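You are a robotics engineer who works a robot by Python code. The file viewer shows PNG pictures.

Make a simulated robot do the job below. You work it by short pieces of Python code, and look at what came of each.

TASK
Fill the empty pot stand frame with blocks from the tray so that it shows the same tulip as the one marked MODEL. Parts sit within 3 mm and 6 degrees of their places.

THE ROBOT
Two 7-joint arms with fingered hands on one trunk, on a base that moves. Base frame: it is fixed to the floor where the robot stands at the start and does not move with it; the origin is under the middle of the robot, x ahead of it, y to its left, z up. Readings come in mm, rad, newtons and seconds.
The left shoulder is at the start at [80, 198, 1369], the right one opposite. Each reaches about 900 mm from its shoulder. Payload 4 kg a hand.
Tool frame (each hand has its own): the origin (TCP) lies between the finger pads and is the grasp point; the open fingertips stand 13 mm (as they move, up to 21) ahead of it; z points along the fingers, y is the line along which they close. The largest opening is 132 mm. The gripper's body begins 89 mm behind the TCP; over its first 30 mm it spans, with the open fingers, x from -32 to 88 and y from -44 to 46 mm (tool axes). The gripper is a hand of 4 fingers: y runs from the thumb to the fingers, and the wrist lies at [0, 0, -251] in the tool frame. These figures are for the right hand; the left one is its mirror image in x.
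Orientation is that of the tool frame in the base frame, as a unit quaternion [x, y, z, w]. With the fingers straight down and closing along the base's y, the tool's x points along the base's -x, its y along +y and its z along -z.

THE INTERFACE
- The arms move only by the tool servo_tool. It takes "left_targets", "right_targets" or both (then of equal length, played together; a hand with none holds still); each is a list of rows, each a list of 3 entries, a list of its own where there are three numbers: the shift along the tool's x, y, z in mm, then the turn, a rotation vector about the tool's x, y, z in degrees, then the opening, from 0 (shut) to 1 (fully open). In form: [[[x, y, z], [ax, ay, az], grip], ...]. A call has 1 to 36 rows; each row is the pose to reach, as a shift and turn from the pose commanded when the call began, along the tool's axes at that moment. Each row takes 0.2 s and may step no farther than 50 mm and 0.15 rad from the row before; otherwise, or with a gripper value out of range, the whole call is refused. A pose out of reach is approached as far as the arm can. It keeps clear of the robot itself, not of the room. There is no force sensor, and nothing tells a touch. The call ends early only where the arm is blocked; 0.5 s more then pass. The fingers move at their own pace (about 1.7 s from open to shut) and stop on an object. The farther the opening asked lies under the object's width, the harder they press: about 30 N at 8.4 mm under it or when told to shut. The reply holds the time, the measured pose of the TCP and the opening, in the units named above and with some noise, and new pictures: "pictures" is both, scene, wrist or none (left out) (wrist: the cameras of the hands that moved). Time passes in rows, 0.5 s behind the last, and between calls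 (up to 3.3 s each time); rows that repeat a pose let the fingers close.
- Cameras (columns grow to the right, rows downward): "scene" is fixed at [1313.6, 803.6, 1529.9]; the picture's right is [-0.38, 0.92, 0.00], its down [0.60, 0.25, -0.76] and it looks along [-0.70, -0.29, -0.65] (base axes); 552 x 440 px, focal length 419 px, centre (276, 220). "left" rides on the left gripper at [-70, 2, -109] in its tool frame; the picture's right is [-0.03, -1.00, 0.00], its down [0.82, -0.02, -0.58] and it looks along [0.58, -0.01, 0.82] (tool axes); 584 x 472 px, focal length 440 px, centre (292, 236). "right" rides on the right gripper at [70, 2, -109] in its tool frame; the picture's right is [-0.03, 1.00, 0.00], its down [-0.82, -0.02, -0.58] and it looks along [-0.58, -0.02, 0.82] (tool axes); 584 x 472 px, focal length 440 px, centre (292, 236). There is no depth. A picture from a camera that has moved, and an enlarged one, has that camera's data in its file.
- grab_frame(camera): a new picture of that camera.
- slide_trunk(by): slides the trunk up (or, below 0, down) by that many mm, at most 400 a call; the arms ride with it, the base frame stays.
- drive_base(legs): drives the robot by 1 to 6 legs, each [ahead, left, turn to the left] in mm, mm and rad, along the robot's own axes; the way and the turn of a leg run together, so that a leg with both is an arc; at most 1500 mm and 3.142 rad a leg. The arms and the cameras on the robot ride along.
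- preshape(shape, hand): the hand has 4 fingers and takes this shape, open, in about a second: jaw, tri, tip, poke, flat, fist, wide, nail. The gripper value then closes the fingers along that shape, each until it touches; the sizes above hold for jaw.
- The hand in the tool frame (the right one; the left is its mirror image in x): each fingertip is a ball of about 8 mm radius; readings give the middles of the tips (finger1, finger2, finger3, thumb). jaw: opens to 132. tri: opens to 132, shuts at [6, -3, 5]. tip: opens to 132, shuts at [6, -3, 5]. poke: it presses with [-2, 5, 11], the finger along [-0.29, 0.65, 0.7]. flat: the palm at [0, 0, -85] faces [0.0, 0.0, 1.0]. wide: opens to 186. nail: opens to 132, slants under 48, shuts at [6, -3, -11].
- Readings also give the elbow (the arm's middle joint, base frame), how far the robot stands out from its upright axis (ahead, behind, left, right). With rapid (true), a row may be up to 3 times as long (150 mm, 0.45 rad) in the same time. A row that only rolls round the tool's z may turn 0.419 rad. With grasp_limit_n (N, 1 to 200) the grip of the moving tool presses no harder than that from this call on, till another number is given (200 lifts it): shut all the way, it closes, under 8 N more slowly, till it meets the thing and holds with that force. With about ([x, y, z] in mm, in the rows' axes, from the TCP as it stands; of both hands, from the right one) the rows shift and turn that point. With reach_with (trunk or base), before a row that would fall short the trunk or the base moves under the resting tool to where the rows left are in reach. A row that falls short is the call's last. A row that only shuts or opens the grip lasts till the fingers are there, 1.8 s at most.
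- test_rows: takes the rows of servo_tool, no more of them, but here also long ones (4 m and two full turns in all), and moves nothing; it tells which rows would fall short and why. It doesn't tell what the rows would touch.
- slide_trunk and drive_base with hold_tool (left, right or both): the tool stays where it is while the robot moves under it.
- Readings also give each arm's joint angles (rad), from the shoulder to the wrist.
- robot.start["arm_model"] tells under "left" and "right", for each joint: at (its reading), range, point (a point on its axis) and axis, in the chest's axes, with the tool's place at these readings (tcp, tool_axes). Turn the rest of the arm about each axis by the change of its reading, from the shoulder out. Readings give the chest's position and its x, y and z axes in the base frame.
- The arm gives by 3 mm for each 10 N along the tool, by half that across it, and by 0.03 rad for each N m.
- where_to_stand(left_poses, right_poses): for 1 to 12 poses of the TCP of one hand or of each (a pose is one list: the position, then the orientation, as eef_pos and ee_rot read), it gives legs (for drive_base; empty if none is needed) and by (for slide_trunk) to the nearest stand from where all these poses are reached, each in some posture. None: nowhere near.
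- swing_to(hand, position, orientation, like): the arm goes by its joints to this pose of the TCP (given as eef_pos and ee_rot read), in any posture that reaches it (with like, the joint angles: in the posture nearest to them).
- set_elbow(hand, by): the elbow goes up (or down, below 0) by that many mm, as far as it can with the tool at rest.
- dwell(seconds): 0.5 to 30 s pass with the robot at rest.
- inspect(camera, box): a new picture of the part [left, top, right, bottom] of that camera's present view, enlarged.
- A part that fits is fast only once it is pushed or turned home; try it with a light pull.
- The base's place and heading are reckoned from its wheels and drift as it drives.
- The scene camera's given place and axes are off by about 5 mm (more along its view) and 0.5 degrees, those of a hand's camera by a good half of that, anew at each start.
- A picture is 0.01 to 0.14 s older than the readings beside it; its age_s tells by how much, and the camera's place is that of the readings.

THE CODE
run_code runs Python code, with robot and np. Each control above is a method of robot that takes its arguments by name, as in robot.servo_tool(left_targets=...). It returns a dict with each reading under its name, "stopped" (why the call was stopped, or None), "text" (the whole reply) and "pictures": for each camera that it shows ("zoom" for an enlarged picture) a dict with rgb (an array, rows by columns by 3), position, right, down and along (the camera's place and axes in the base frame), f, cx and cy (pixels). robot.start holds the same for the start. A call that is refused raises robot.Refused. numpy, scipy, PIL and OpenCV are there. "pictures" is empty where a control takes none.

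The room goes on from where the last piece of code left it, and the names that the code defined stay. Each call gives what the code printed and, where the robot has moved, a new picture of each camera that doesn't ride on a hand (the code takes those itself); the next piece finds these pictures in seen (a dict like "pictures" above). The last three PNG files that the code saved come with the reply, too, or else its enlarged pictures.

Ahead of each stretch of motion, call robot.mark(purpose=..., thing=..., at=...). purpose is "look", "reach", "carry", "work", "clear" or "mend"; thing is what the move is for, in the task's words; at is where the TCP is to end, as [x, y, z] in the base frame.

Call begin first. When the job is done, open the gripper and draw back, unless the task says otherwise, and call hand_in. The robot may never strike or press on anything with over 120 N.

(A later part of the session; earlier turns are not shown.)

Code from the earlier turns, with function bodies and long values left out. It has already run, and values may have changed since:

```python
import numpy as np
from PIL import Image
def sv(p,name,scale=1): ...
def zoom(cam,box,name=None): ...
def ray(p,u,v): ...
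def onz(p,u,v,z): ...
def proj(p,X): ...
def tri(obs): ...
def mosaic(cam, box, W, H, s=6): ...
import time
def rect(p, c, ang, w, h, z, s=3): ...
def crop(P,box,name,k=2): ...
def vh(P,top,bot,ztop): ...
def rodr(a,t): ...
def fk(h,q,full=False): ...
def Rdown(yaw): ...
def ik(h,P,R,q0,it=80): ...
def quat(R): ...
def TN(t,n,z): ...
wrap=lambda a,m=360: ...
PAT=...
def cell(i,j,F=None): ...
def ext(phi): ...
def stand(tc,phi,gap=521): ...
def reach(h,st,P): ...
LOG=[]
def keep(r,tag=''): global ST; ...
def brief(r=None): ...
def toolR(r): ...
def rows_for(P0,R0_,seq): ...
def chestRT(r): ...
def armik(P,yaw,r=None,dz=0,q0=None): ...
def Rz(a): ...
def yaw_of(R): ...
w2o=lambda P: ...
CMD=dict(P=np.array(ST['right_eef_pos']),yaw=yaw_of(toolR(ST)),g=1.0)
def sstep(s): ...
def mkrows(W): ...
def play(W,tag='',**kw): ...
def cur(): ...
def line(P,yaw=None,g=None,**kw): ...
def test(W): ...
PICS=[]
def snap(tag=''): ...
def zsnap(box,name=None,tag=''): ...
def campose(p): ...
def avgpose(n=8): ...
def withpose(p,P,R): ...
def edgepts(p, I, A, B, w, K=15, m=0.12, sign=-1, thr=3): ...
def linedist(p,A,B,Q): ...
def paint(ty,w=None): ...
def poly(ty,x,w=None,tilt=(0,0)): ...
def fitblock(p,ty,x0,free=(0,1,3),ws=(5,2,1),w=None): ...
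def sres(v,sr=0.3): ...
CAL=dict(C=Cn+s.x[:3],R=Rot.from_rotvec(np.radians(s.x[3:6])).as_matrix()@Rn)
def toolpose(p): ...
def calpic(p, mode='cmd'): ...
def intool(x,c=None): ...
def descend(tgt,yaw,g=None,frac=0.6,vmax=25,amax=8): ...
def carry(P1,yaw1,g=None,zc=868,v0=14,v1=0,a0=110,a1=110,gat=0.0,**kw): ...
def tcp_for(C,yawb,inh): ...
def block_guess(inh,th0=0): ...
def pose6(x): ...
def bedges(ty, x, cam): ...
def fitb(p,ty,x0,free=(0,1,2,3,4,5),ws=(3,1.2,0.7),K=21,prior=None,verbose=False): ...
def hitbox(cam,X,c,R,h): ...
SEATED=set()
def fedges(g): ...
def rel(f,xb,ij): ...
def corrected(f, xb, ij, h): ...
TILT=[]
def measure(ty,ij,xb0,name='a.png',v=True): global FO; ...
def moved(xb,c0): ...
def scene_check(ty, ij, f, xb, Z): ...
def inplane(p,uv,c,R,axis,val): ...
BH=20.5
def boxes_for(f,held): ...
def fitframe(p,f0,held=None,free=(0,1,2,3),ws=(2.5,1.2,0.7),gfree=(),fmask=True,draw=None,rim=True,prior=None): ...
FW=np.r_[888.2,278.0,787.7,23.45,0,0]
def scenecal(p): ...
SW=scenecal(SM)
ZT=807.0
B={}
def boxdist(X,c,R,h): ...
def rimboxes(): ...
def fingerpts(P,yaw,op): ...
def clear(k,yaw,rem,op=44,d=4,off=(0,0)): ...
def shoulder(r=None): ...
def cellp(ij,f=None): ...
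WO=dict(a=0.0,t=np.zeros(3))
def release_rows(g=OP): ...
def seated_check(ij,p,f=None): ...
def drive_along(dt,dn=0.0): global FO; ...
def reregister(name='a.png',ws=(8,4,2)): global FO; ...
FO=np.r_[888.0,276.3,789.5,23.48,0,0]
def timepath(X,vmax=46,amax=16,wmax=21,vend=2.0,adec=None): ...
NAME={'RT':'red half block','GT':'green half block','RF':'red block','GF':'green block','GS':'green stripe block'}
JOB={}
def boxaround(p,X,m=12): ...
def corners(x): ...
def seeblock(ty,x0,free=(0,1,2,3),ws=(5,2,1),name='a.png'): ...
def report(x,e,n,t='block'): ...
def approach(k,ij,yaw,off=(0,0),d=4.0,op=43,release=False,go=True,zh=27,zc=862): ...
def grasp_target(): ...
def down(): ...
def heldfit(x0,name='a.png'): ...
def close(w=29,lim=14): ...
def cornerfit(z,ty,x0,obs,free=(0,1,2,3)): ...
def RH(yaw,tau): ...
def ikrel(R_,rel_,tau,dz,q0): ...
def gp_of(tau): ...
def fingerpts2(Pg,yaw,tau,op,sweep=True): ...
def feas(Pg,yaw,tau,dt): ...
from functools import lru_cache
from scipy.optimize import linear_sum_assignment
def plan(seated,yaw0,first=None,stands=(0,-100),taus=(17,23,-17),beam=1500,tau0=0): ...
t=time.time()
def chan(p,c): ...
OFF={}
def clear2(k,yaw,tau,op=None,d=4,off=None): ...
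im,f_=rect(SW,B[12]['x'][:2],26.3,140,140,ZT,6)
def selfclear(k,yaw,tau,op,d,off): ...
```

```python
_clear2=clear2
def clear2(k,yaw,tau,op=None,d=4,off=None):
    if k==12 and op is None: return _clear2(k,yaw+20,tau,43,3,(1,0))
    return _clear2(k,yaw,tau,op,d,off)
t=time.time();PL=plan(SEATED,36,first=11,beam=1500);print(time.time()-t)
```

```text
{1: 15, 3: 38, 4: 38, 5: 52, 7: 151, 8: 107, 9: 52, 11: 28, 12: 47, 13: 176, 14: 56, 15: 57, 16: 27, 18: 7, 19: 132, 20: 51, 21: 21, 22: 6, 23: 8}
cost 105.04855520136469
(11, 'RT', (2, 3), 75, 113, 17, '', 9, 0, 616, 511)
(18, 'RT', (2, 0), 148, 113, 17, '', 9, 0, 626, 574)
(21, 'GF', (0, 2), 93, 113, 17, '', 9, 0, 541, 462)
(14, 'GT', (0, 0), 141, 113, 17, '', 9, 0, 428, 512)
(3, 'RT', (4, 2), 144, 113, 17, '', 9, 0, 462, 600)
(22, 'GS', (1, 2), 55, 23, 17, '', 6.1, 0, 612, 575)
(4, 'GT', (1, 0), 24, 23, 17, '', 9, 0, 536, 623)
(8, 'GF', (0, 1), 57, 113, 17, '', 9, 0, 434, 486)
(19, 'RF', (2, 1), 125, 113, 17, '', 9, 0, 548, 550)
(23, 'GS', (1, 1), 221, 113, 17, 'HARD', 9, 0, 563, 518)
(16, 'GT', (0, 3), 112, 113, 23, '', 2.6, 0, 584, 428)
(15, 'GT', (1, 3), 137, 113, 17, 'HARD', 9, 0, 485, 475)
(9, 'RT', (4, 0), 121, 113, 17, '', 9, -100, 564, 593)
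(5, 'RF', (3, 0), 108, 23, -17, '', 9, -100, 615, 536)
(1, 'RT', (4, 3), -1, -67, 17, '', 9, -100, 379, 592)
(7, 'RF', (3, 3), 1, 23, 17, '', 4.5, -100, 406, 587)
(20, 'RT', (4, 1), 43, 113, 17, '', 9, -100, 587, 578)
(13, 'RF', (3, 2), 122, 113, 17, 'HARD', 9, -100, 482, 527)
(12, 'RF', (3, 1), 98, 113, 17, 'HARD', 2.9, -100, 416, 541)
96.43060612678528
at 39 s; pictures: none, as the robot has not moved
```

```python
GPV=np.array([-18.,0,5])
CMD=dict(P=CMD['P']+Rdown(CMD['yaw'])@GPV,yaw=CMD['yaw'],g=CMD['g'],tau=0.0)   # P is now the pinch point
def cur(): return np.r_[CMD['P'],CMD['yaw'],CMD['g'],CMD['tau']]
def tcp(w,gp=None): return w[:3]-RH(w[3],w[5])@(GPV if gp is None else gp)
def set_gp(gp):
    global GPV
    T=tcp(cur());GPV=np.array(gp,float);CMD['P']=T+RH(CMD['yaw'],CMD['tau'])@GPV
def mkrows(W):
    c=cur();return rows_for(tcp(c),RH(c[3],c[5]),[(tcp(w),RH(w[3],w[5]),np.clip(w[4],0,1)) for w in W])
def play(W,tag='',**kw):
    W=np.asarray(W,float)
    r=robot.servo_tool(right_targets=mkrows(W),**kw);keep(r,tag)
    CMD.update(P=W[-1,:3].copy(),yaw=W[-1,3],g=W[-1,4],tau=W[-1,5])
    if r['stopped']: print('STOPPED',r['text']);raise RuntimeError('stopped')
    return r
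def yaw_y(R): return np.degrees(np.arctan2(-R[0,1],R[1,1]))
def brief(r=None):
    r=r or ST;R=toolR(r);Pg=np.array(r['right_eef_pos'])+R@GPV
    print('t',r['time'],'pinch',Pg,'read-cmd',Pg-CMD['P'],'yaw %.2f (%.2f) tau %.2f roll %.2f'%(yaw_y(R),CMD['yaw'],np.degrees(np.arcsin(R[2,0])),np.degrees(R[2,1])),'w',r['right_width'])
    print('  q',r['right_joint angles'],'elbow z',r['right_elbow'][2],'chest z',r['chest position'][2],'tips',np.array(r['right_fingertips']).tolist())
def timepath(X,vmax=46,amax=16,wmax=8.1,vend=2.0,adec=None):
    adec=adec or amax
    d=np.diff(X,axis=0);ds=np.maximum(np.linalg.norm(d[:,:3],axis=1),np.hypot(d[:,3],d[:,5])*vmax/wmax)+1e-9
    s=np.r_[0,np.cumsum(ds)];v=np.full(len(s),float(vmax));v[0]=vend;v[-1]=vend
    for i in range(1,len(s)): v[i]=min(v[i],np.sqrt(v[i-1]**2+2*amax*ds[i-1]))
    for i in range(len(s)-2,-1,-1):
        a_=min(adec,1.5+0.4*v[i+1]);v[i]=min(v[i],np.sqrt(v[i+1]**2+2*a_*ds[i]))
    T=np.r_[0,np.cumsum(2*ds/(v[1:]+v[:-1]))];n=max(1,int(np.ceil(T[-1])))
    tq=np.arange(1,n+1)*T[-1]/n
    return np.stack([np.interp(tq,T,X[:,k]) for k in range(6)],1)
def carry(P1,yaw1,tau1=None,zc=858,v0=14,v1=0,a0=110,a1=110,**kw):
    a=cur();P0=a[:3];P1=np.array(P1,float);L=np.linalg.norm(P1[:2]-P0[:2]);u=(P1[:2]-P0[:2])/L;tau1=a[5] if tau1 is None else tau1
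    a0=min(a0,L/2);a1=min(a1,L/2);th=np.linspace(0,np.pi/2,80)
    za=P0[2]+v0;zb=P1[2]+v1;zc=max(zc,za,zb)
    d=np.r_[np.zeros(20),a0*(1-np.cos(th)),np.linspace(a0,L-a1,100),L-a1+a1*np.sin(th),np.full(20,L)]
    z=np.r_[np.linspace(P0[2],za,20),za+(zc-za)*np.sin(th),np.full(100,zc),zb+(zc-zb)*np.cos(th),np.linspace(zb,P1[2],20)]
    s=d/L;e=0.7*s+0.3*sstep(s)
    X=np.c_[P0[:2]+d[:,None]*u,z,a[3]+(yaw1-a[3])*e,np.full(len(d),a[4]),a[5]+(tau1-a[5])*e]
    return timepath(X,**kw)
def descend(tgt,yaw,tau=None,frac=0.6,vmax=25,amax=8):
    a=cur();b=np.r_[tgt,yaw,a[4],a[5] if tau is None else tau];s=np.linspace(0,1,200)
    X=a+sstep(s/frac)[:,None]*(b-a);X[:,2]=a[2]+s*(b[2]-a[2])
    return timepath(X,vmax=vmax,amax=amax)
def snap(tag=''):
    p=robot.grab_frame(camera='right')['pictures']['right'];p.update(tag=tag,st=LOG[-1][1],cmd=cur(),gp=GPV.copy());PICS.append(p);return p
def zsnap(box,name=None,tag=''):
    z=zoom('right',[float(b) for b in box],name);z.update(tag=tag,st=LOG[-1][1],cmd=cur(),gp=GPV.copy());PICS.append(z);return z
def calpic(p):
    Pt,Rt=toolpose(p);Rt=Rz(p['cmd'][3]-yaw_y(Rt))@Rt;Pt=p['cmd'][:3]-Rt@p['gp']
    return withpose(p,Pt+Rt@CAL['C'],Rt@CAL['R'])
def intool(x,c=None):
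    c=cur() if c is None else c
    return np.r_[Rdown(c[3]).T@(x[:3]-c[:3]),wrap(x[3]-c[3],90)]
def grasp_target():
    x=JOB['x'];yaw=CMD['yaw']+wrap(x[3]+JOB.get('dy',0)-CMD['yaw'],90)
    return np.r_[x[:2],x[2]-JOB['d']]+Rdown(yaw)@JOB['off'],yaw
def down():
    P,yaw=grasp_target();W=descend(P,yaw,frac=0.45,vmax=14,amax=5)
    r=play(W,'down');brief()
    x,e,n=seeblock(JOB['ty'],JOB['x'],ws=(2.5,1.2));report(x,e,n);JOB['x']=x
    P,yaw=grasp_target();print('left to go',P-CMD['P'],yaw-CMD['yaw'])
# regrasp block 11
JOB.update(x=np.r_[437.3,951.7,806.9,-104.8,0,0],d=4.0,off=np.zeros(3))
a=cur();o=a.copy();o[4]=43/132
b=np.r_[437.3,951.7,806.9+19,75.2,43/132,17.0]
s=np.linspace(0,1,200);X=o+sstep((s-0.25)/0.75)[:,None]*(b-o);X[:,2]=o[2]+(b[2]-o[2])*sstep(s/0.45)
W=np.vstack([o,timepath(X,vmax=20,amax=8)]);print(W);print(test(W))
```

```text
[[450.64 962.79 802.91  35.77   0.33   0.  ]
 [450.64 962.79 808.04  35.77   0.33   0.  ]
 [450.48 962.66 819.77  36.22   0.33   0.2 ]
 [448.31 960.85 825.9   42.66   0.33   2.97]
 [446.02 958.95 825.9   49.42   0.33   5.89]
 [443.73 957.05 825.9   56.19   0.33   8.8 ]
 [441.44 955.14 825.9   62.95   0.33  11.72]
 [439.56 953.58 825.9   68.53   0.33  14.12]
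 [438.37 952.59 825.9   72.05   0.33  15.64]
 [437.66 952.   825.9   74.13   0.33  16.54]
 [437.3  951.7  825.9   75.2    0.33  17.  ]]
every row is in reach
right fingertips at the last pose, as now bent (base frame): [[415.0, 927.0, 838.0], [426.0, 960.0, 828.0], [454.0, 953.0, 827.0], [444.0, 919.0, 838.0]]
at 39 s; pictures: scene
```

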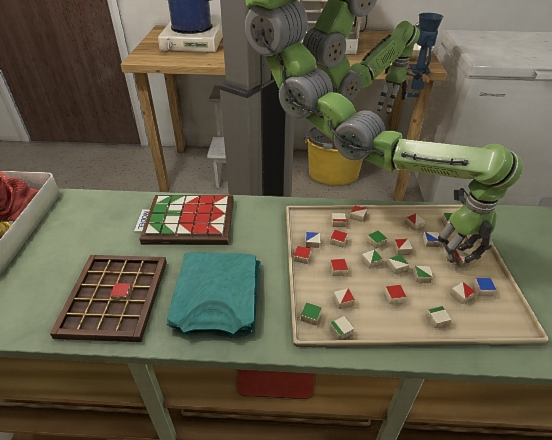

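```python
robot.mark(purpose='mend',thing='red half block that turned in the fingers',at=tcp(b).tolist())
r=play(W,'regrip');brief()
x,e,n=seeblock('RT',JOB['x']);report(x,e,n);JOB['x']=x
down()
Z=zoom('scene',[420,205,512,278.3],'b.png')
```

```text
t 43.1 pinch [438.39 957.02 825.66] read-cmd [ 1.09  5.32 -0.24] yaw 74.97 (75.20) tau 16.97 roll -0.02 w 44.0
  q [0.047, 0.977, 0.257, 0.332, 2.276, 2.365, 0.745] elbow z 1114.5 chest z 1229.7 tips [[18.2, 28.3, 5.1], [-17.9, 29.1, 5.2], [-18.1, -29.0, 5.2], [19.0, -29.1, 5.5]]
block [ 436.58  950.19  805.71 -102.7     0.      0.  ] err 0.008 [21, 21, 21] in tool [ 1.64  0.31 20.19  2.1 ]
t 44.4 pinch [437.3  954.89 800.96] read-cmd [ 0.72  4.7  -0.76] yaw 77.10 (77.30) tau 17.36 roll 0.00 w 44.0
  q [0.042, 1.028, 0.127, 0.351, 2.33, 2.267, 0.778] elbow z 1107.4 chest z 1229.7 tips [[18.2, 28.3, 5.1], [-17.9, 29.1, 5.2], [-18.1, -29.0, 5.2], [19.0, -29.1, 5.5]]
block [ 436.82  950.35  805.84 -102.62    0.      0.  ] err 0.010 [21, 21, 21] in tool [-0.21 -0.2  -4.13  0.08]
left to go [0.24 0.16 0.13] 0.08259041778362075
at 44 s; pictures: scene, a.png, b.png
```

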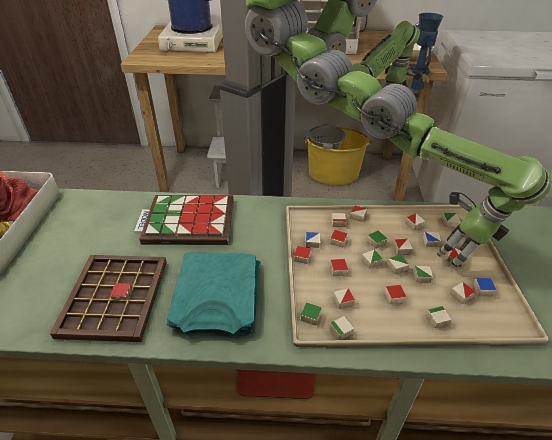

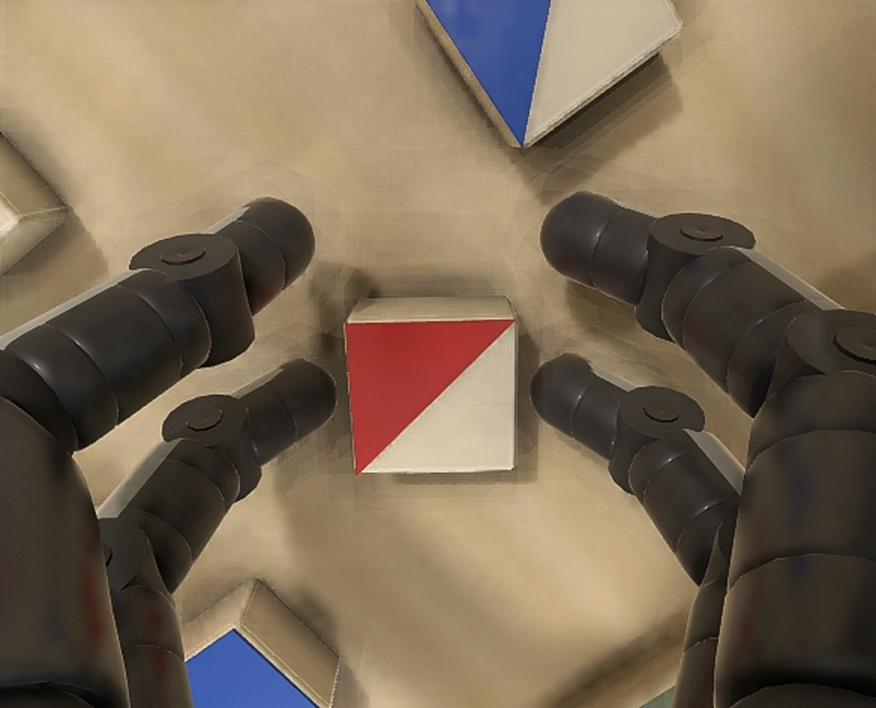

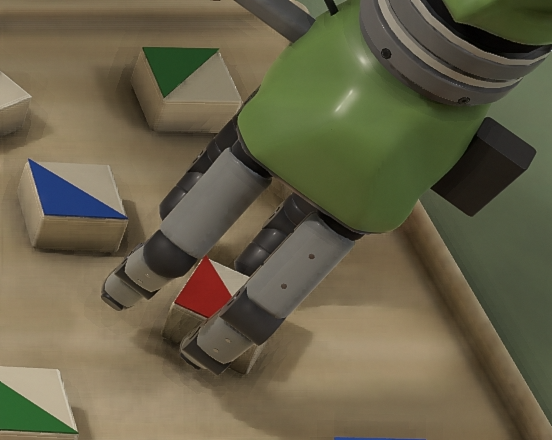

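```python
def close(w=29,lim=6):
    P,yaw=grasp_target();b=np.r_[P,yaw,CMD['g'],CMD['tau']];c_=b.copy();c_[4]=w/132;c0=cur();c0[4]=w/132
    d=Rdown(yaw).T@(P-CMD['P'])
    W=[b,b,c_] if (abs(d[0])>0.7 or abs(d[1])>1.0 or abs(d[2])>0.6) else [c0]
    r=play(W,'close',grasp_limit_n=lim);brief()
    heldfit(JOB['x'])
close()
Z=zoom('scene',[420,205,512,278.3],'b.png')
```

```text
t 45.9 pinch [437.31 955.12 801.5 ] read-cmd [ 0.72  4.93 -0.21] yaw 77.10 (77.30) tau 17.20 roll 0.02 w 30.3
  q [0.042, 1.026, 0.129, 0.351, 2.33, 2.267, 0.778] elbow z 1107.4 chest z 1229.7 tips [[18.2, 21.9, 4.9], [-17.8, 24.5, 5.9], [-17.3, -25.1, 4.5], [18.9, -21.9, 4.9]]
held [ 436.6   950.13  805.12 -102.57   -0.22    0.23] err 0.010 [21, 21, 21] in tool [ 0.05 -0.03 -3.41  0.14]
at 46 s; pictures: scene, a.png, b.png
```

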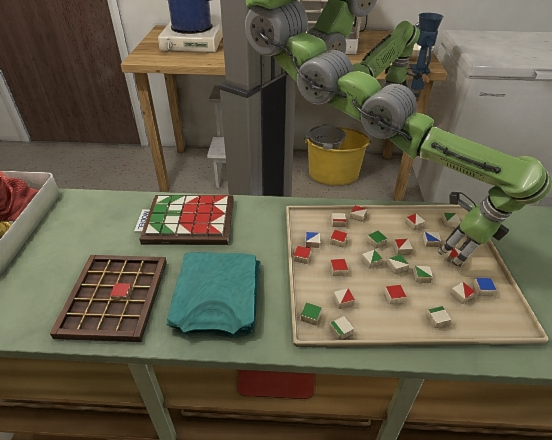

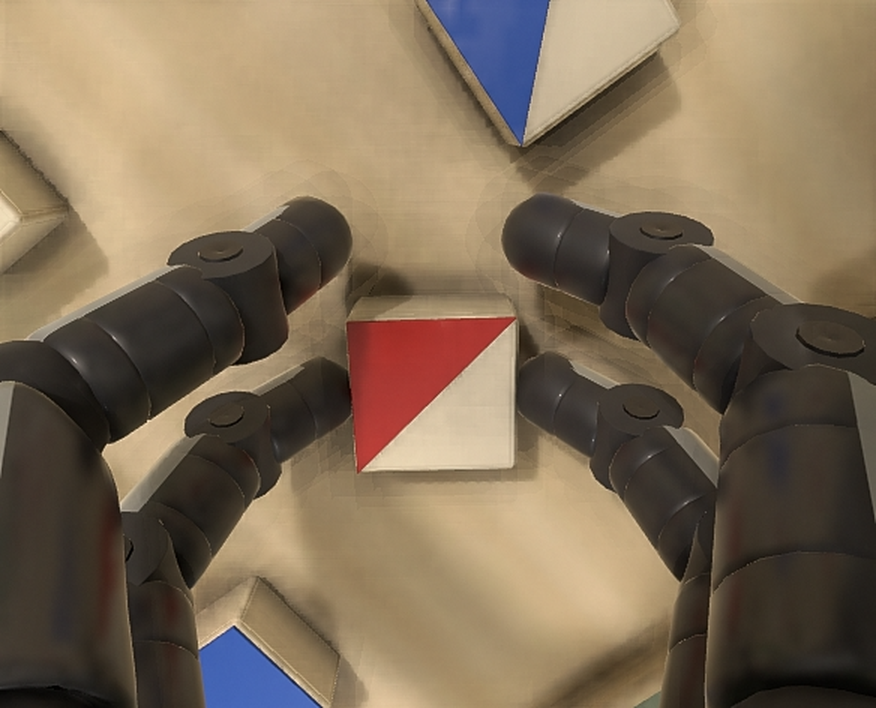

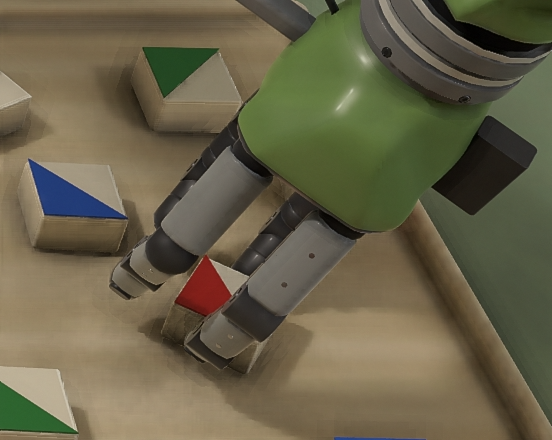

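```python
def moved(xb,c0):
    c=cur();D=RH(c[3],c[5])@RH(c0[3],c0[5]).T;Rb=D@pose6(xb);th=np.degrees(np.arctan2(Rb[1,0],Rb[0,0]))
    return np.r_[c[:3]+D@(xb[:3]-c0[:3]),th,np.degrees([-Rb[1,2],Rb[0,2]])]
def aim(f,xb,ij,h,yawhint=None,level=True):
    # commanded pose that puts the block's bottom over the cell's middle, h above the cell's floor, square to the frame
    e=rel(f,xb,ij);c=cur();Rb=pose6(xb);bot=xb[:3]-Rb[:,2]*BH
    yaw=c[3]-e[3]
    if yawhint is not None: yaw=yawhint+wrap(yaw-yawhint,90 if JOB['ty'][1]=='F' else 360)
    tau=c[5]
    if level:
        up=Rb[:,2]-pose6(f)[:,2];pitch=np.degrees(up@Rdown(c[3])[:,0])   # top leans toward the camera's side
        if abs(pitch)>0.8: tau=c[5]+np.clip(pitch,-5,5)
    D=RH(yaw,tau)@RH(c[3],c[5]).T
    tgt=bot+Rz(f[3])@np.array([-e[0],-e[1],h-e[2]])
    return tgt+D@(c[:3]-bot),yaw,tau
def measure(name='a.png',ws=(5,2.5)):
    global FO
    ij=JOB['ij'];xb0=moved(JOB['xb'],JOB['c'])
    p=snap('place');q=calpic(p);zq=calpic(zsnap(boxaround(q,corners(xb0),22),None,'place zoom'))
    xb,e,n=fitb(zq,JOB['ty'],xb0,free=(0,1,2,3),ws=(3,1.5));xb,e,n=fitb(zq,JOB['ty'],xb,ws=(1,0.6))
    f,info=fitframe(q,FO,xb,ws=ws)
    f,info=fitframe(q,f,xb,free=range(6),ws=(1.2,0.7),draw=name,prior=np.array([50,50,50,50,.5,.5]))
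    er=rel(f,xb,ij);TILT.append((cur(),f[4:],info['sd'][4:]))
    print('held in tool',intool(xb),'err %.3f'%e,n);print('frame',f,info);print('REL',er)
    if info['inl']>0.8*info['n'] and info['n']>40: FO=np.r_[f[:4],0,0]
    JOB.update(xb=xb,c=cur(),f=f,er=er)
def bring(yawhint,h=28,zc=858):
    P,yaw,tau=aim(FO,JOB['xb'],JOB['ij'],h,yawhint,level=False)
    W=carry(P,yaw,tau,zc=zc,v0=22,a0=100,a1=100);t_=test(W);print('rows',len(W),'yaw',round(yaw,1),t_.split('\n')[0])
    assert t_.startswith('every row')
    robot.mark(purpose='carry',thing=NAME[JOB['ty']],at=(tcp(W[-1])-[0,0,h-3]).tolist())
    r=play(W,'bring');brief();measure(ws=(8,4,2))
def lower(h=12.0):
    P,yaw,tau=aim(JOB['f'],JOB['xb'],JOB['ij'],h)
    W=descend(P,yaw,tau,frac=0.45,vmax=10,amax=4)
    r=play(W,'lower');brief();measure()
bring(113)
Z=zoom('scene',[75,235,190,326.6],'b.png')
```

```text
rows 23 yaw 113.3 every row is in reach
t 51.0 pinch [864.67 335.11 831.92] read-cmd [ 0.6   3.63 -2.68] yaw 113.27 (113.34) tau 16.78 roll -0.03 w 29.0
  q [1.454, 0.223, 1.117, 0.461, 2.189, 2.051, -1.178] elbow z 1049.9 chest z 1216.8 tips [[18.2, 21.9, 4.9], [-17.9, 22.7, 5.1], [-18.4, -23.1, 4.7], [18.9, -21.9, 4.9]]
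held in tool [-0.3  -0.47 -3.26 -0.06] err 0.006 [21, 21, 21]
frame [886.7  274.95 789.13  23.54   0.19  -0.03] {'err': 0.038, 'n': 136, 'inl': 136, 'sd': [0.02, 0.03, 0.06, 0.01, 0.12, 0.1], 'g': {}}
REL [ 2.21  1.3  28.05 -0.26  0.51 -0.01]
at 51 s; pictures: scene, a.png, b.png
```

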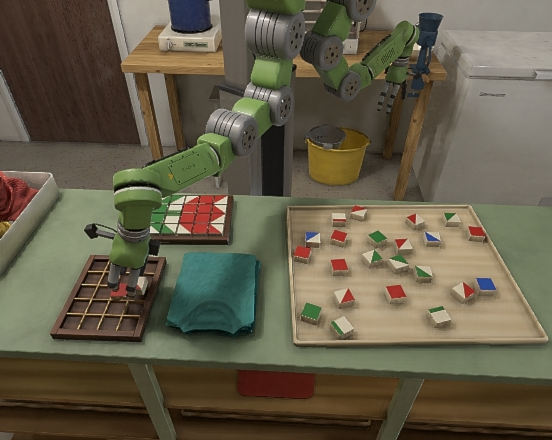

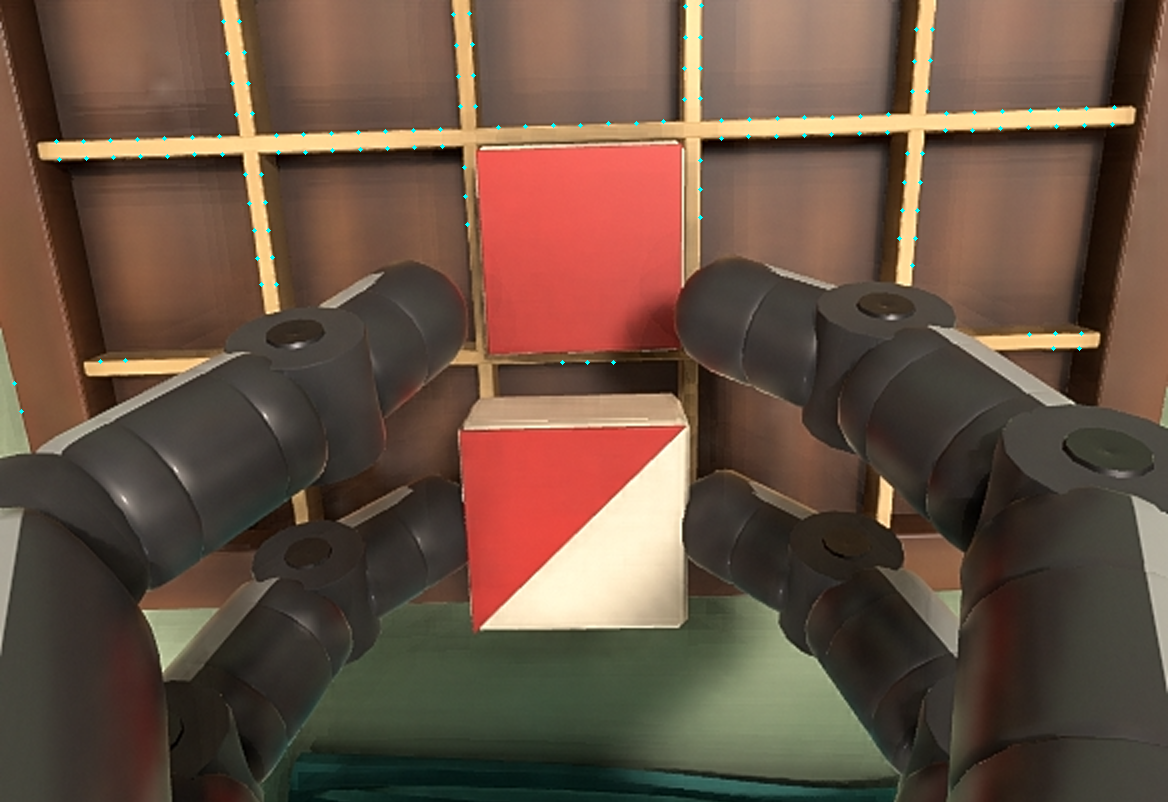

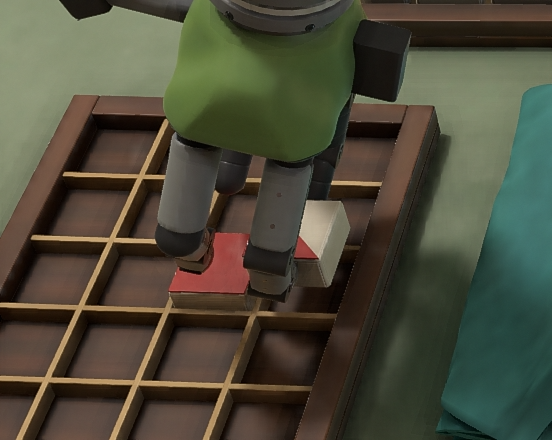

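```python
lower(12.0)
sv(PICS[-1],'b.png',1.5)
Z=zoom('scene',[95,255,175,318.8],'c.png')
print(scene_check('RT',(2,3),JOB['f'],JOB['xb'],Z))
```

```text
t 52.9 pinch [860.68 333.67 817.92] read-cmd [-1.88  4.27 -0.62] yaw 113.58 (113.61) tau 16.77 roll 0.01 w 28.9
  q [1.457, 0.194, 1.1, 0.485, 2.21, 2.016, -1.164] elbow z 1041.2 chest z 1216.8 tips [[18.2, 21.9, 4.9], [-17.9, 22.7, 5.1], [-18.4, -23.1, 4.7], [18.9, -21.9, 4.9]]
held in tool [-0.34 -0.17 -3.16  0.19] err 0.006 [21, 21, 21]
frame [889.16 274.39 788.51  23.34  -0.15  -0.06] {'err': 0.039, 'n': 124, 'inl': 124, 'sd': [0.02, 0.03, 0.06, 0.01, 0.17, 0.12], 'g': {}}
REL [-2.31  1.4  12.86  0.46 -0.43 -0.25]
(array([-1.01, -0.83, -0.01]), np.float64(-0.24355512800519818), np.float64(0.024953043294834634), [7, 6, 0])
at 53 s; pictures: scene, a.png, b.png, c.png
```

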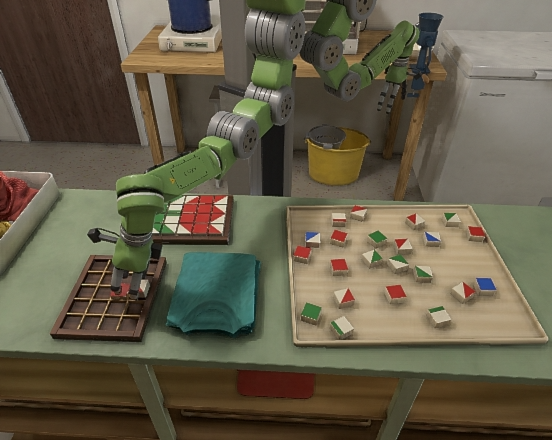

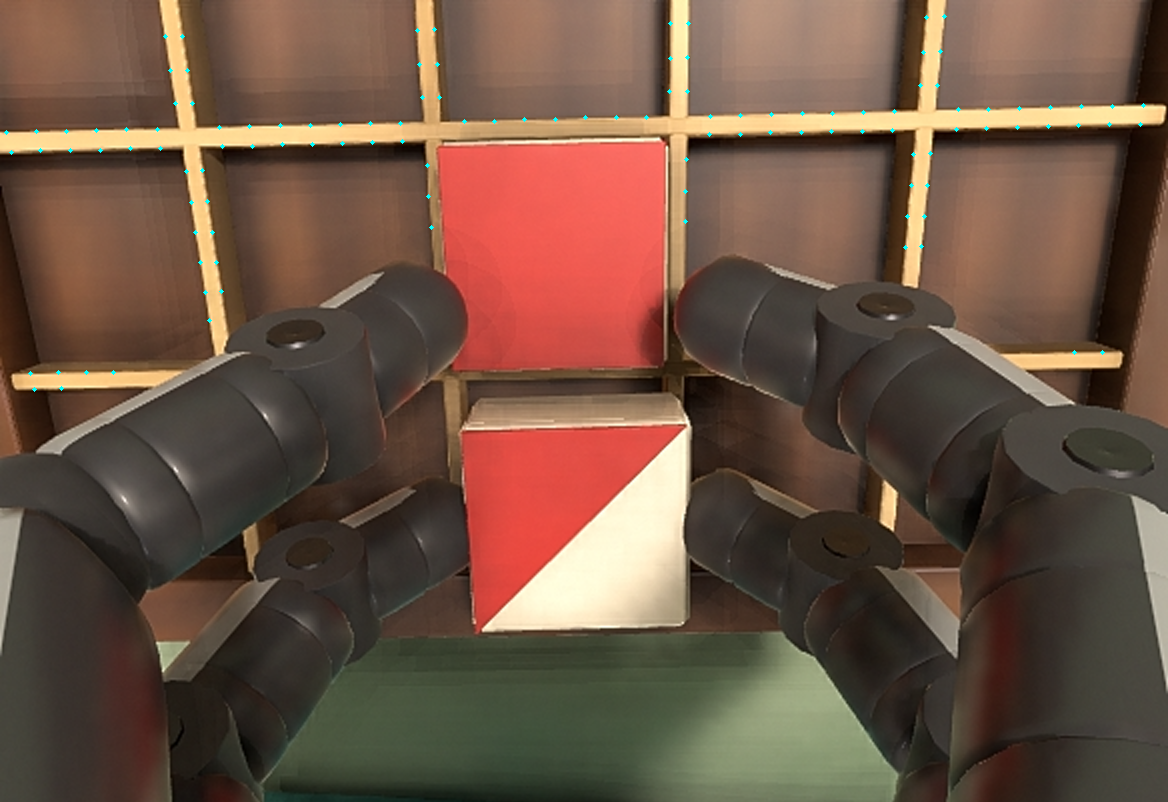

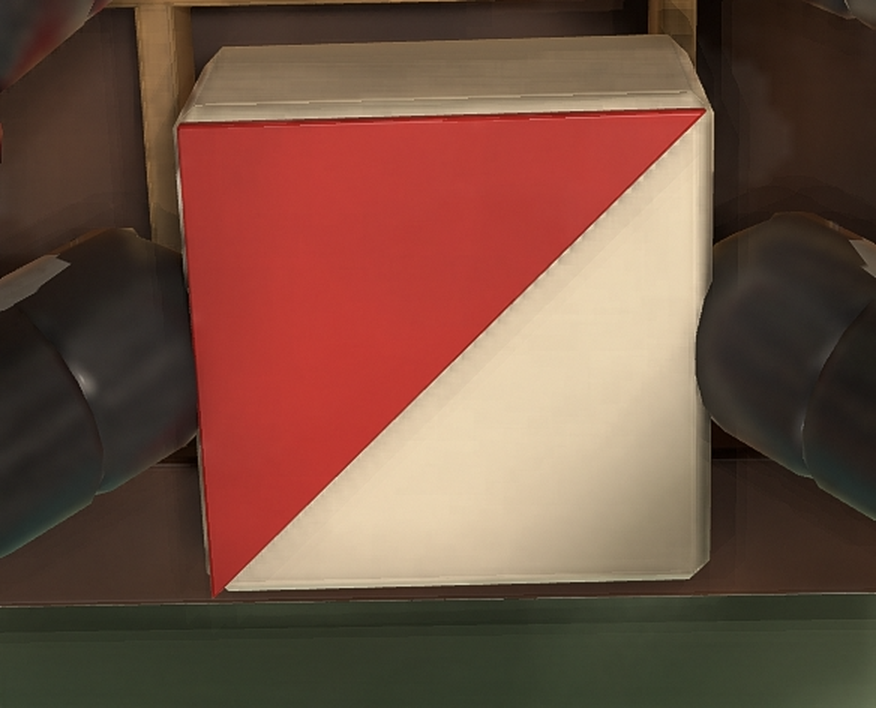

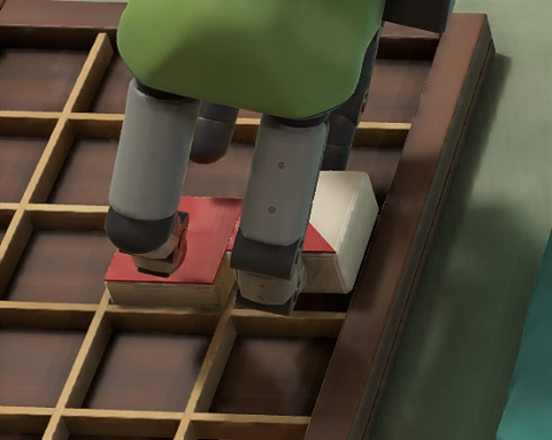

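```python
def seated_fit(ij,f,zoomit=True):
    q=calpic(PICS[-1]) if False else calpic(snap('chk'))
    x0=np.r_[f[:3]+pose6(f)@np.array([(ij[0]-2)*40,(ij[1]-1.5)*40,19.8]),f[3]+PAT[ij][1],f[4:]]
    z=calpic(zsnap(boxaround(q,corners(x0)),None,'chk zoom'))
    xb,e,n=fitb(z,PAT[ij][0],x0,free=(0,1,2,3),ws=(2,1,0.6));print('seated',ij,rel(f,xb,ij),round(e,3),n)
seated_fit((2,2),JOB['f'])
def fine(h=11.5):
    P,yaw,tau=aim(JOB['f'],JOB['xb'],JOB['ij'],h);c0=cur();b=np.r_[P,yaw,c0[4],tau];print('step',b-c0)
    m=c0+0.65*(b-c0);m[2]=c0[2]+0.3*(b[2]-c0[2])
    r=play([m,b],'fine');brief();measure()
fine(12.0)
```

```text
seated (2, 2) [ 0.36 -0.06  0.02 -0.08 -0.    0.  ] 0.006 [21, 21, 21, 12]
step [ 2.67 -0.37 -0.86 -0.46  0.    0.  ]
t 53.5 pinch [863.62 332.04 818.23] read-cmd [-1.62  3.    0.55] yaw 112.99 (113.15) tau 16.75 roll 0.09 w 28.9
  q [1.457, 0.209, 1.086, 0.476, 2.21, 2.012, -1.154] elbow z 1046.1 chest z 1216.8 tips [[18.2, 21.9, 4.9], [-17.9, 22.7, 5.1], [-18.4, -23.1, 4.7], [18.9, -21.9, 4.9]]
held in tool [-0.34 -0.51 -3.22  0.01] err 0.006 [21, 21, 21]
frame [890.06 274.77 788.81  23.41   0.02  -0.05] {'err': 0.033, 'n': 126, 'inl': 126, 'sd': [0.02, 0.02, 0.06, 0.01, 0.1, 0.09], 'g': {}}
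REL [-0.79  0.07 11.59 -0.25  0.32 -0.19]
at 54 s; pictures: scene, a.png
```

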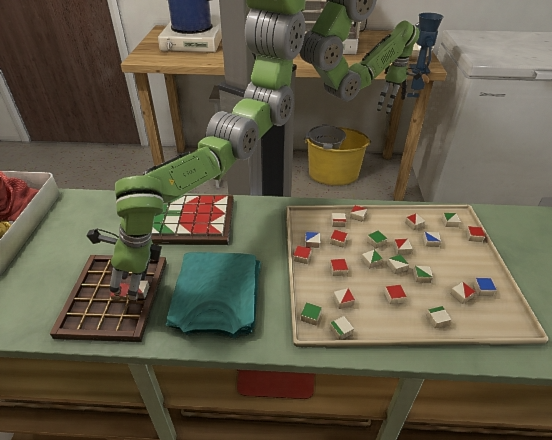

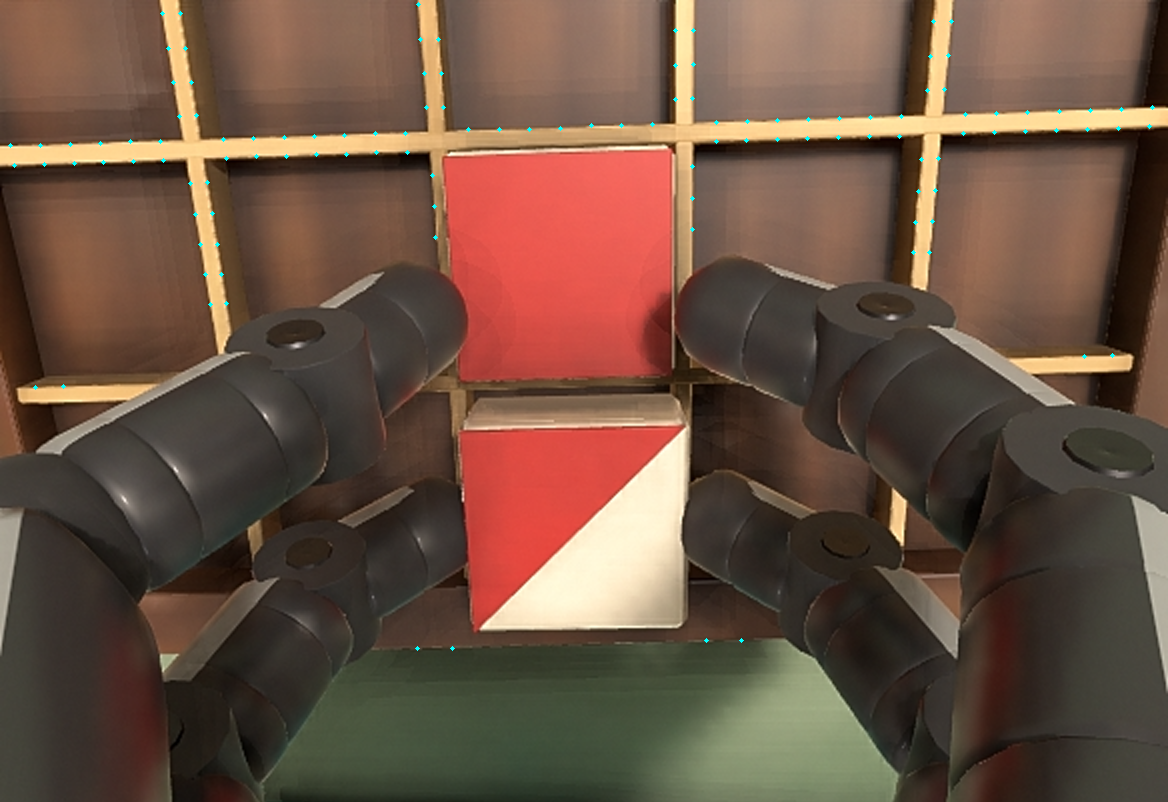

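```python
def insert(h=3.5):
    P,yaw,tau=aim(JOB['f'],JOB['xb'],JOB['ij'],h,level=False);c0=cur();b=np.r_[P,yaw,c0[4],tau];print('step',b-c0)
    W=[]
    for s in (0.08,0.35,0.72,1): m=b.copy();m[2]=c0[2]+s*(b[2]-c0[2]);W.append(m)
    r=play(W,'insert');brief();measure()
insert(3.0)
Z=zoom('scene',[95,255,175,318.8],'c.png')
```

```text
step [ 0.76  0.25 -8.59  0.25  0.    0.  ]
t 54.8 pinch [865.15 333.12 808.34] read-cmd [-0.84  3.83 -0.75] yaw 113.26 (113.40) tau 16.69 roll 0.03 w 28.9
  q [1.457, 0.216, 1.059, 0.482, 2.222, 1.988, -1.136] elbow z 1036.9 chest z 1216.8 tips [[18.2, 21.9, 4.9], [-17.9, 22.7, 5.1], [-18.4, -23.1, 4.7], [18.9, -21.9, 4.9]]
held in tool [-0.36 -0.3  -3.15 -0.09] err 0.007 [21, 21, 21]
frame [889.68 274.34 788.9   23.62  -0.13  -0.06] {'err': 0.038, 'n': 124, 'inl': 124, 'sd': [0.02, 0.02, 0.05, 0.01, 0.06, 0.08], 'g': {}}
REL [ 0.49  0.13  2.99 -0.31  0.37  0.02]
at 55 s; pictures: scene, a.png, c.png
```

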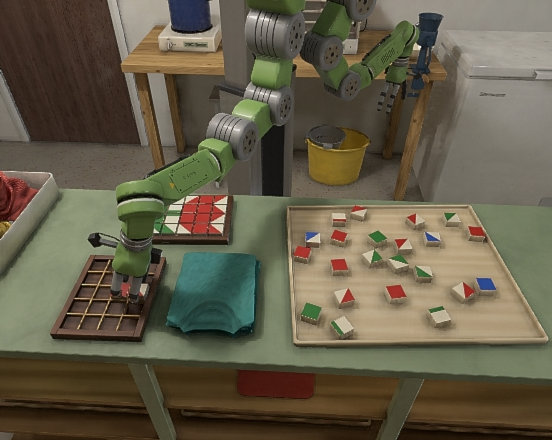

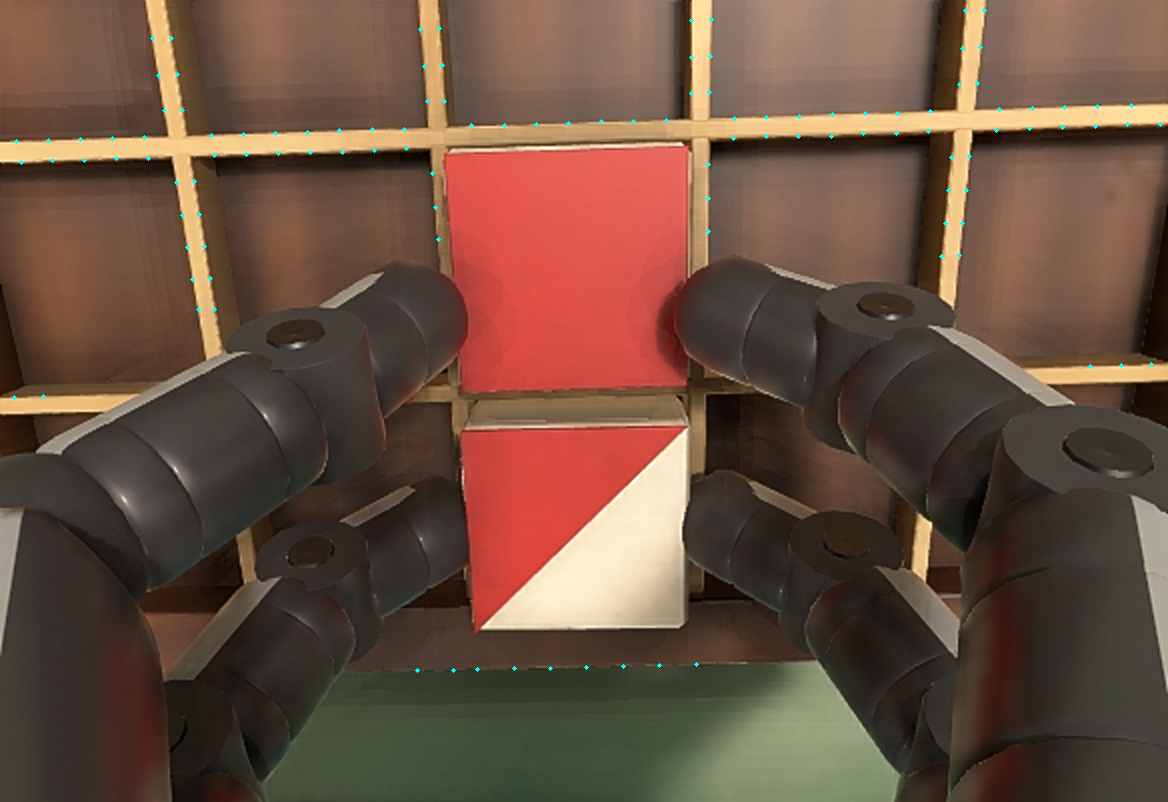

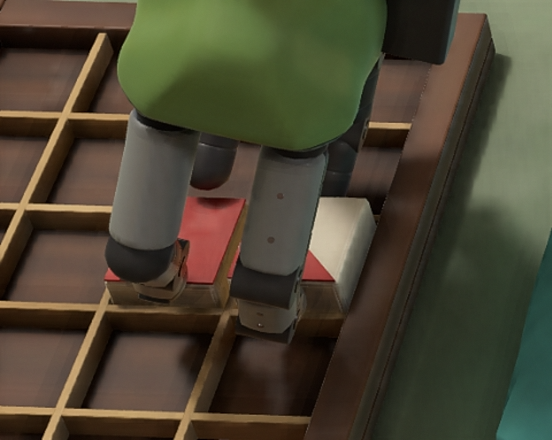

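```python
BT=np.array([-2.0,-5.0,-1.0])
def letgo(op=43,name=None):
    b=cur();b[4]=op/132;ij=JOB['ij']
    robot.mark(purpose='clear',thing=NAME[JOB['ty']],at=(tcp(b)+[0,0,25]).tolist())
    r=play([b],'letgo');SEATED.add(ij);B.pop(JOB['k'],None)
    p=snap('let');q=calpic(p)
    f,info=fitframe(q,JOB['f'],None,free=range(6),ws=(2,1.2,0.7),draw=name,prior=np.array([50,50,50,50,.5,.5]))
    x0=np.r_[f[:3]+pose6(f)@np.array([(ij[0]-2)*40,(ij[1]-1.5)*40,BH]),f[3]+PAT[ij][1],f[4:]]
    z=calpic(zsnap(boxaround(q,corners(x0),20),None,'let zoom'))
    xb,e,n=fitb(z,PAT[ij][0],x0,free=(0,1,2,3),ws=(3,1.5));xb,e,n=fitb(z,PAT[ij][0],xb,ws=(1,0.6));er=rel(f,xb,ij)
    print('SEATED',ij,er,round(e,3),n,'frame inl',info['inl'],info['n']);JOB.update(f=f,xb=xb,er=er,c=cur())
    return abs(er[2])<1.5 and np.abs(er[:2]).max()<1.5 and np.abs(er[4:]).max()<3
def approach(k,ij,yaw,tau=17,off=(0,0),d=4.0,dy=0,op=None,zh=20,zc=858,v0=20):
    x=B[k]['x'].copy();x[:3]=w2o(x[:3])+BT;x[3]+=WO['a'];yaw=yaw+wrap(x[3]+dy-yaw,90)
    JOB.clear();JOB.update(k=k,ij=ij,ty=B[k]['ty'],off=np.array([off[0],off[1],0.]),d=d,x=x,dy=dy,map=x[:3]-BT)
    P=x[:3]+Rdown(yaw)@JOB['off'];P[2]+=zh
    W=carry(P,yaw,tau,zc=zc,v0=v0,a0=90,a1=110)
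    if op is not None: W[3:,4]=op/132
    t_=test(W);print('clear',_clear2(k,yaw-WO['a'],tau,W[-1,4]*132,d,off),'rows',len(W),t_.split('\n')[0]);assert t_.startswith('every row')
    robot.mark(purpose='reach',thing=NAME[JOB['ty']]+' in the tray',at=(tcp(W[-1])-[0,0,zh+d]).tolist())
    r=play(W,'to%d'%k);brief()
    x,e,n=seeblock(JOB['ty'],x,ws=(7,3,1.2));report(x,e,n);JOB['x']=x;print('bias',x[:3]-JOB['map'])
    assert e<0.05 and min(n)>=8
ok=letgo();print(ok)
if ok:
    approach(18,(2,0),148)
```

```text
SEATED (2, 3) [ 0.08  0.5   5.01 -0.2   0.6   0.56] 0.007 [21, 21, 21] frame inl 124 124
False
at 56 s; pictures: scene, 182_zoom.png
```

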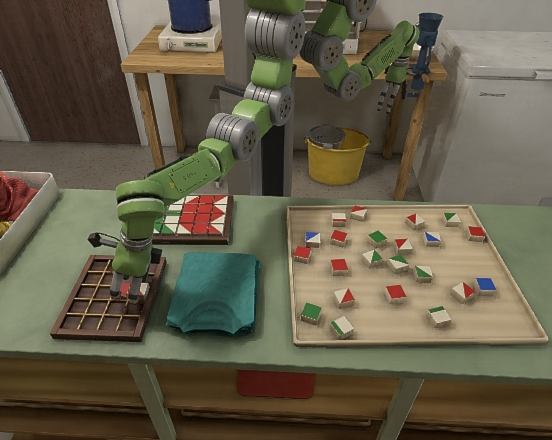

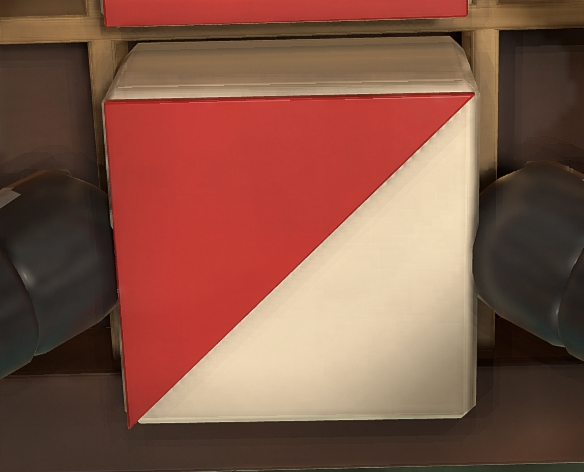

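```python
print(ST['text']);print(cur())
p=snap('x');sv(p,'a.png',1.5)
Z=zoom('scene',[95,255,175,318.8],'c.png')
```

```text
time: 55.9
left_eef_pos: [-318.2, 604.6, 806.8]
left_ee_rot: [-0.648, 0.762, -0.001, -0.001]
left_width: 131.8
left_shape: tip
left_fingertips: [[-18.8, 74.4, 5.1], [18.6, 73.3, 4.9], [17.8, -74.3, 5.5], [-18.3, -73.8, 5.0]]
left_joint angles: [1.25, -0.693, 1.168, 1.557, 1.941, 2.758, 2.262]
left_elbow: [-63.4, 470.9, 956.1]
right_eef_pos: [871.2, 318.5, 818.4]
right_ee_rot: [0.826, -0.544, 0.121, 0.08]
right_width: 41.4
right_shape: tip
right_fingertips: [[18.2, 28.9, 4.8], [-17.8, 23.8, 3.0], [-18.3, -23.5, 3.2], [18.9, -28.4, 4.7]]
right_joint angles: [1.457, 0.215, 1.059, 0.482, 2.222, 1.988, -1.136]
right_elbow: [537.2, 397.9, 1036.9]
right joints allow a turn about the tool's z of: [4.363, -1.92]
trunk travel left (down, up): [-627.0, 213.0]
robot x, y, heading: [116.5, 362.2, 1.413]
stands out: [275.0, 275.0, 556.0, 812.0]
chest position: [121.9, 361.3, 1216.8]
chest axes: [[0.1579, 0.9875, -0.0004], [-0.9875, 0.1579, 0.0011], [0.0011, 0.0002, 1.0]]
[865.99 329.28 809.09 113.4    0.33  17.  ]
at 56 s; pictures: a.png, c.png
```

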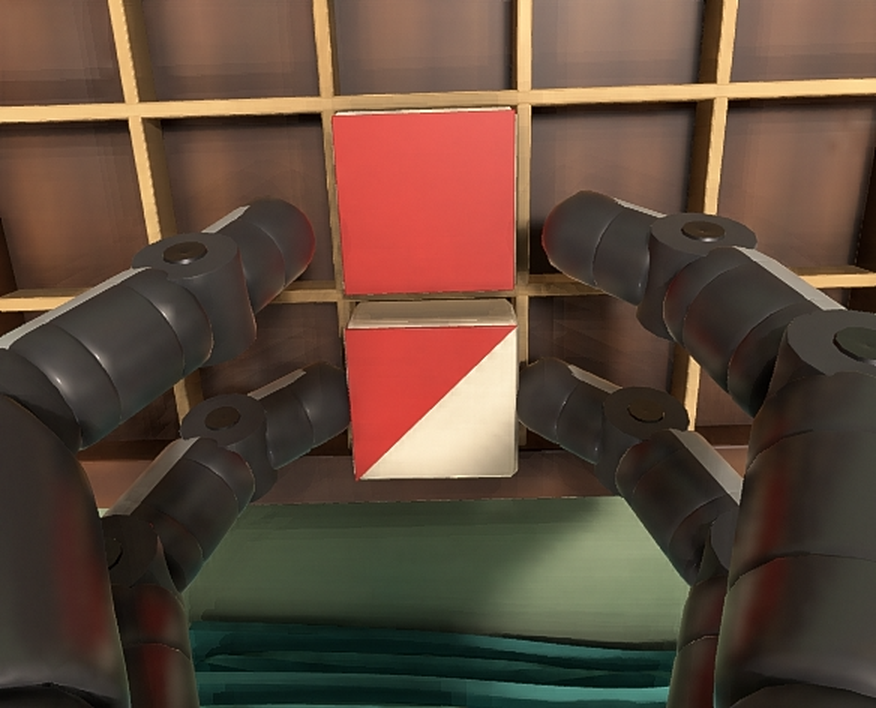

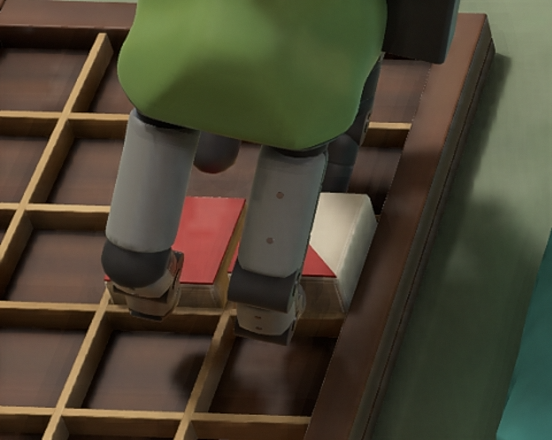

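```python
b=cur();b[4]=54/132
r=play([b],'letgo2');brief()
seated_fit((2,3),JOB['f']);sv(PICS[-2],'a.png',1.5)
```

```text
t 56.7 pinch [864.95 333.12 808.54] read-cmd [-1.04  3.83 -0.55] yaw 113.26 (113.40) tau 16.69 roll 0.03 w 54.0
  q [1.457, 0.215, 1.059, 0.482, 2.222, 1.988, -1.136] elbow z 1036.9 chest z 1216.8 tips [[17.7, 35.3, 4.2], [-17.9, 35.8, 5.3], [-17.7, -34.3, 5.5], [19.6, -35.2, 4.9]]
seated (2, 3) [ 0.37  0.68 -1.01 -0.05  0.    0.  ] 0.009 [21, 21, 21]
at 57 s; pictures: scene, a.png
```

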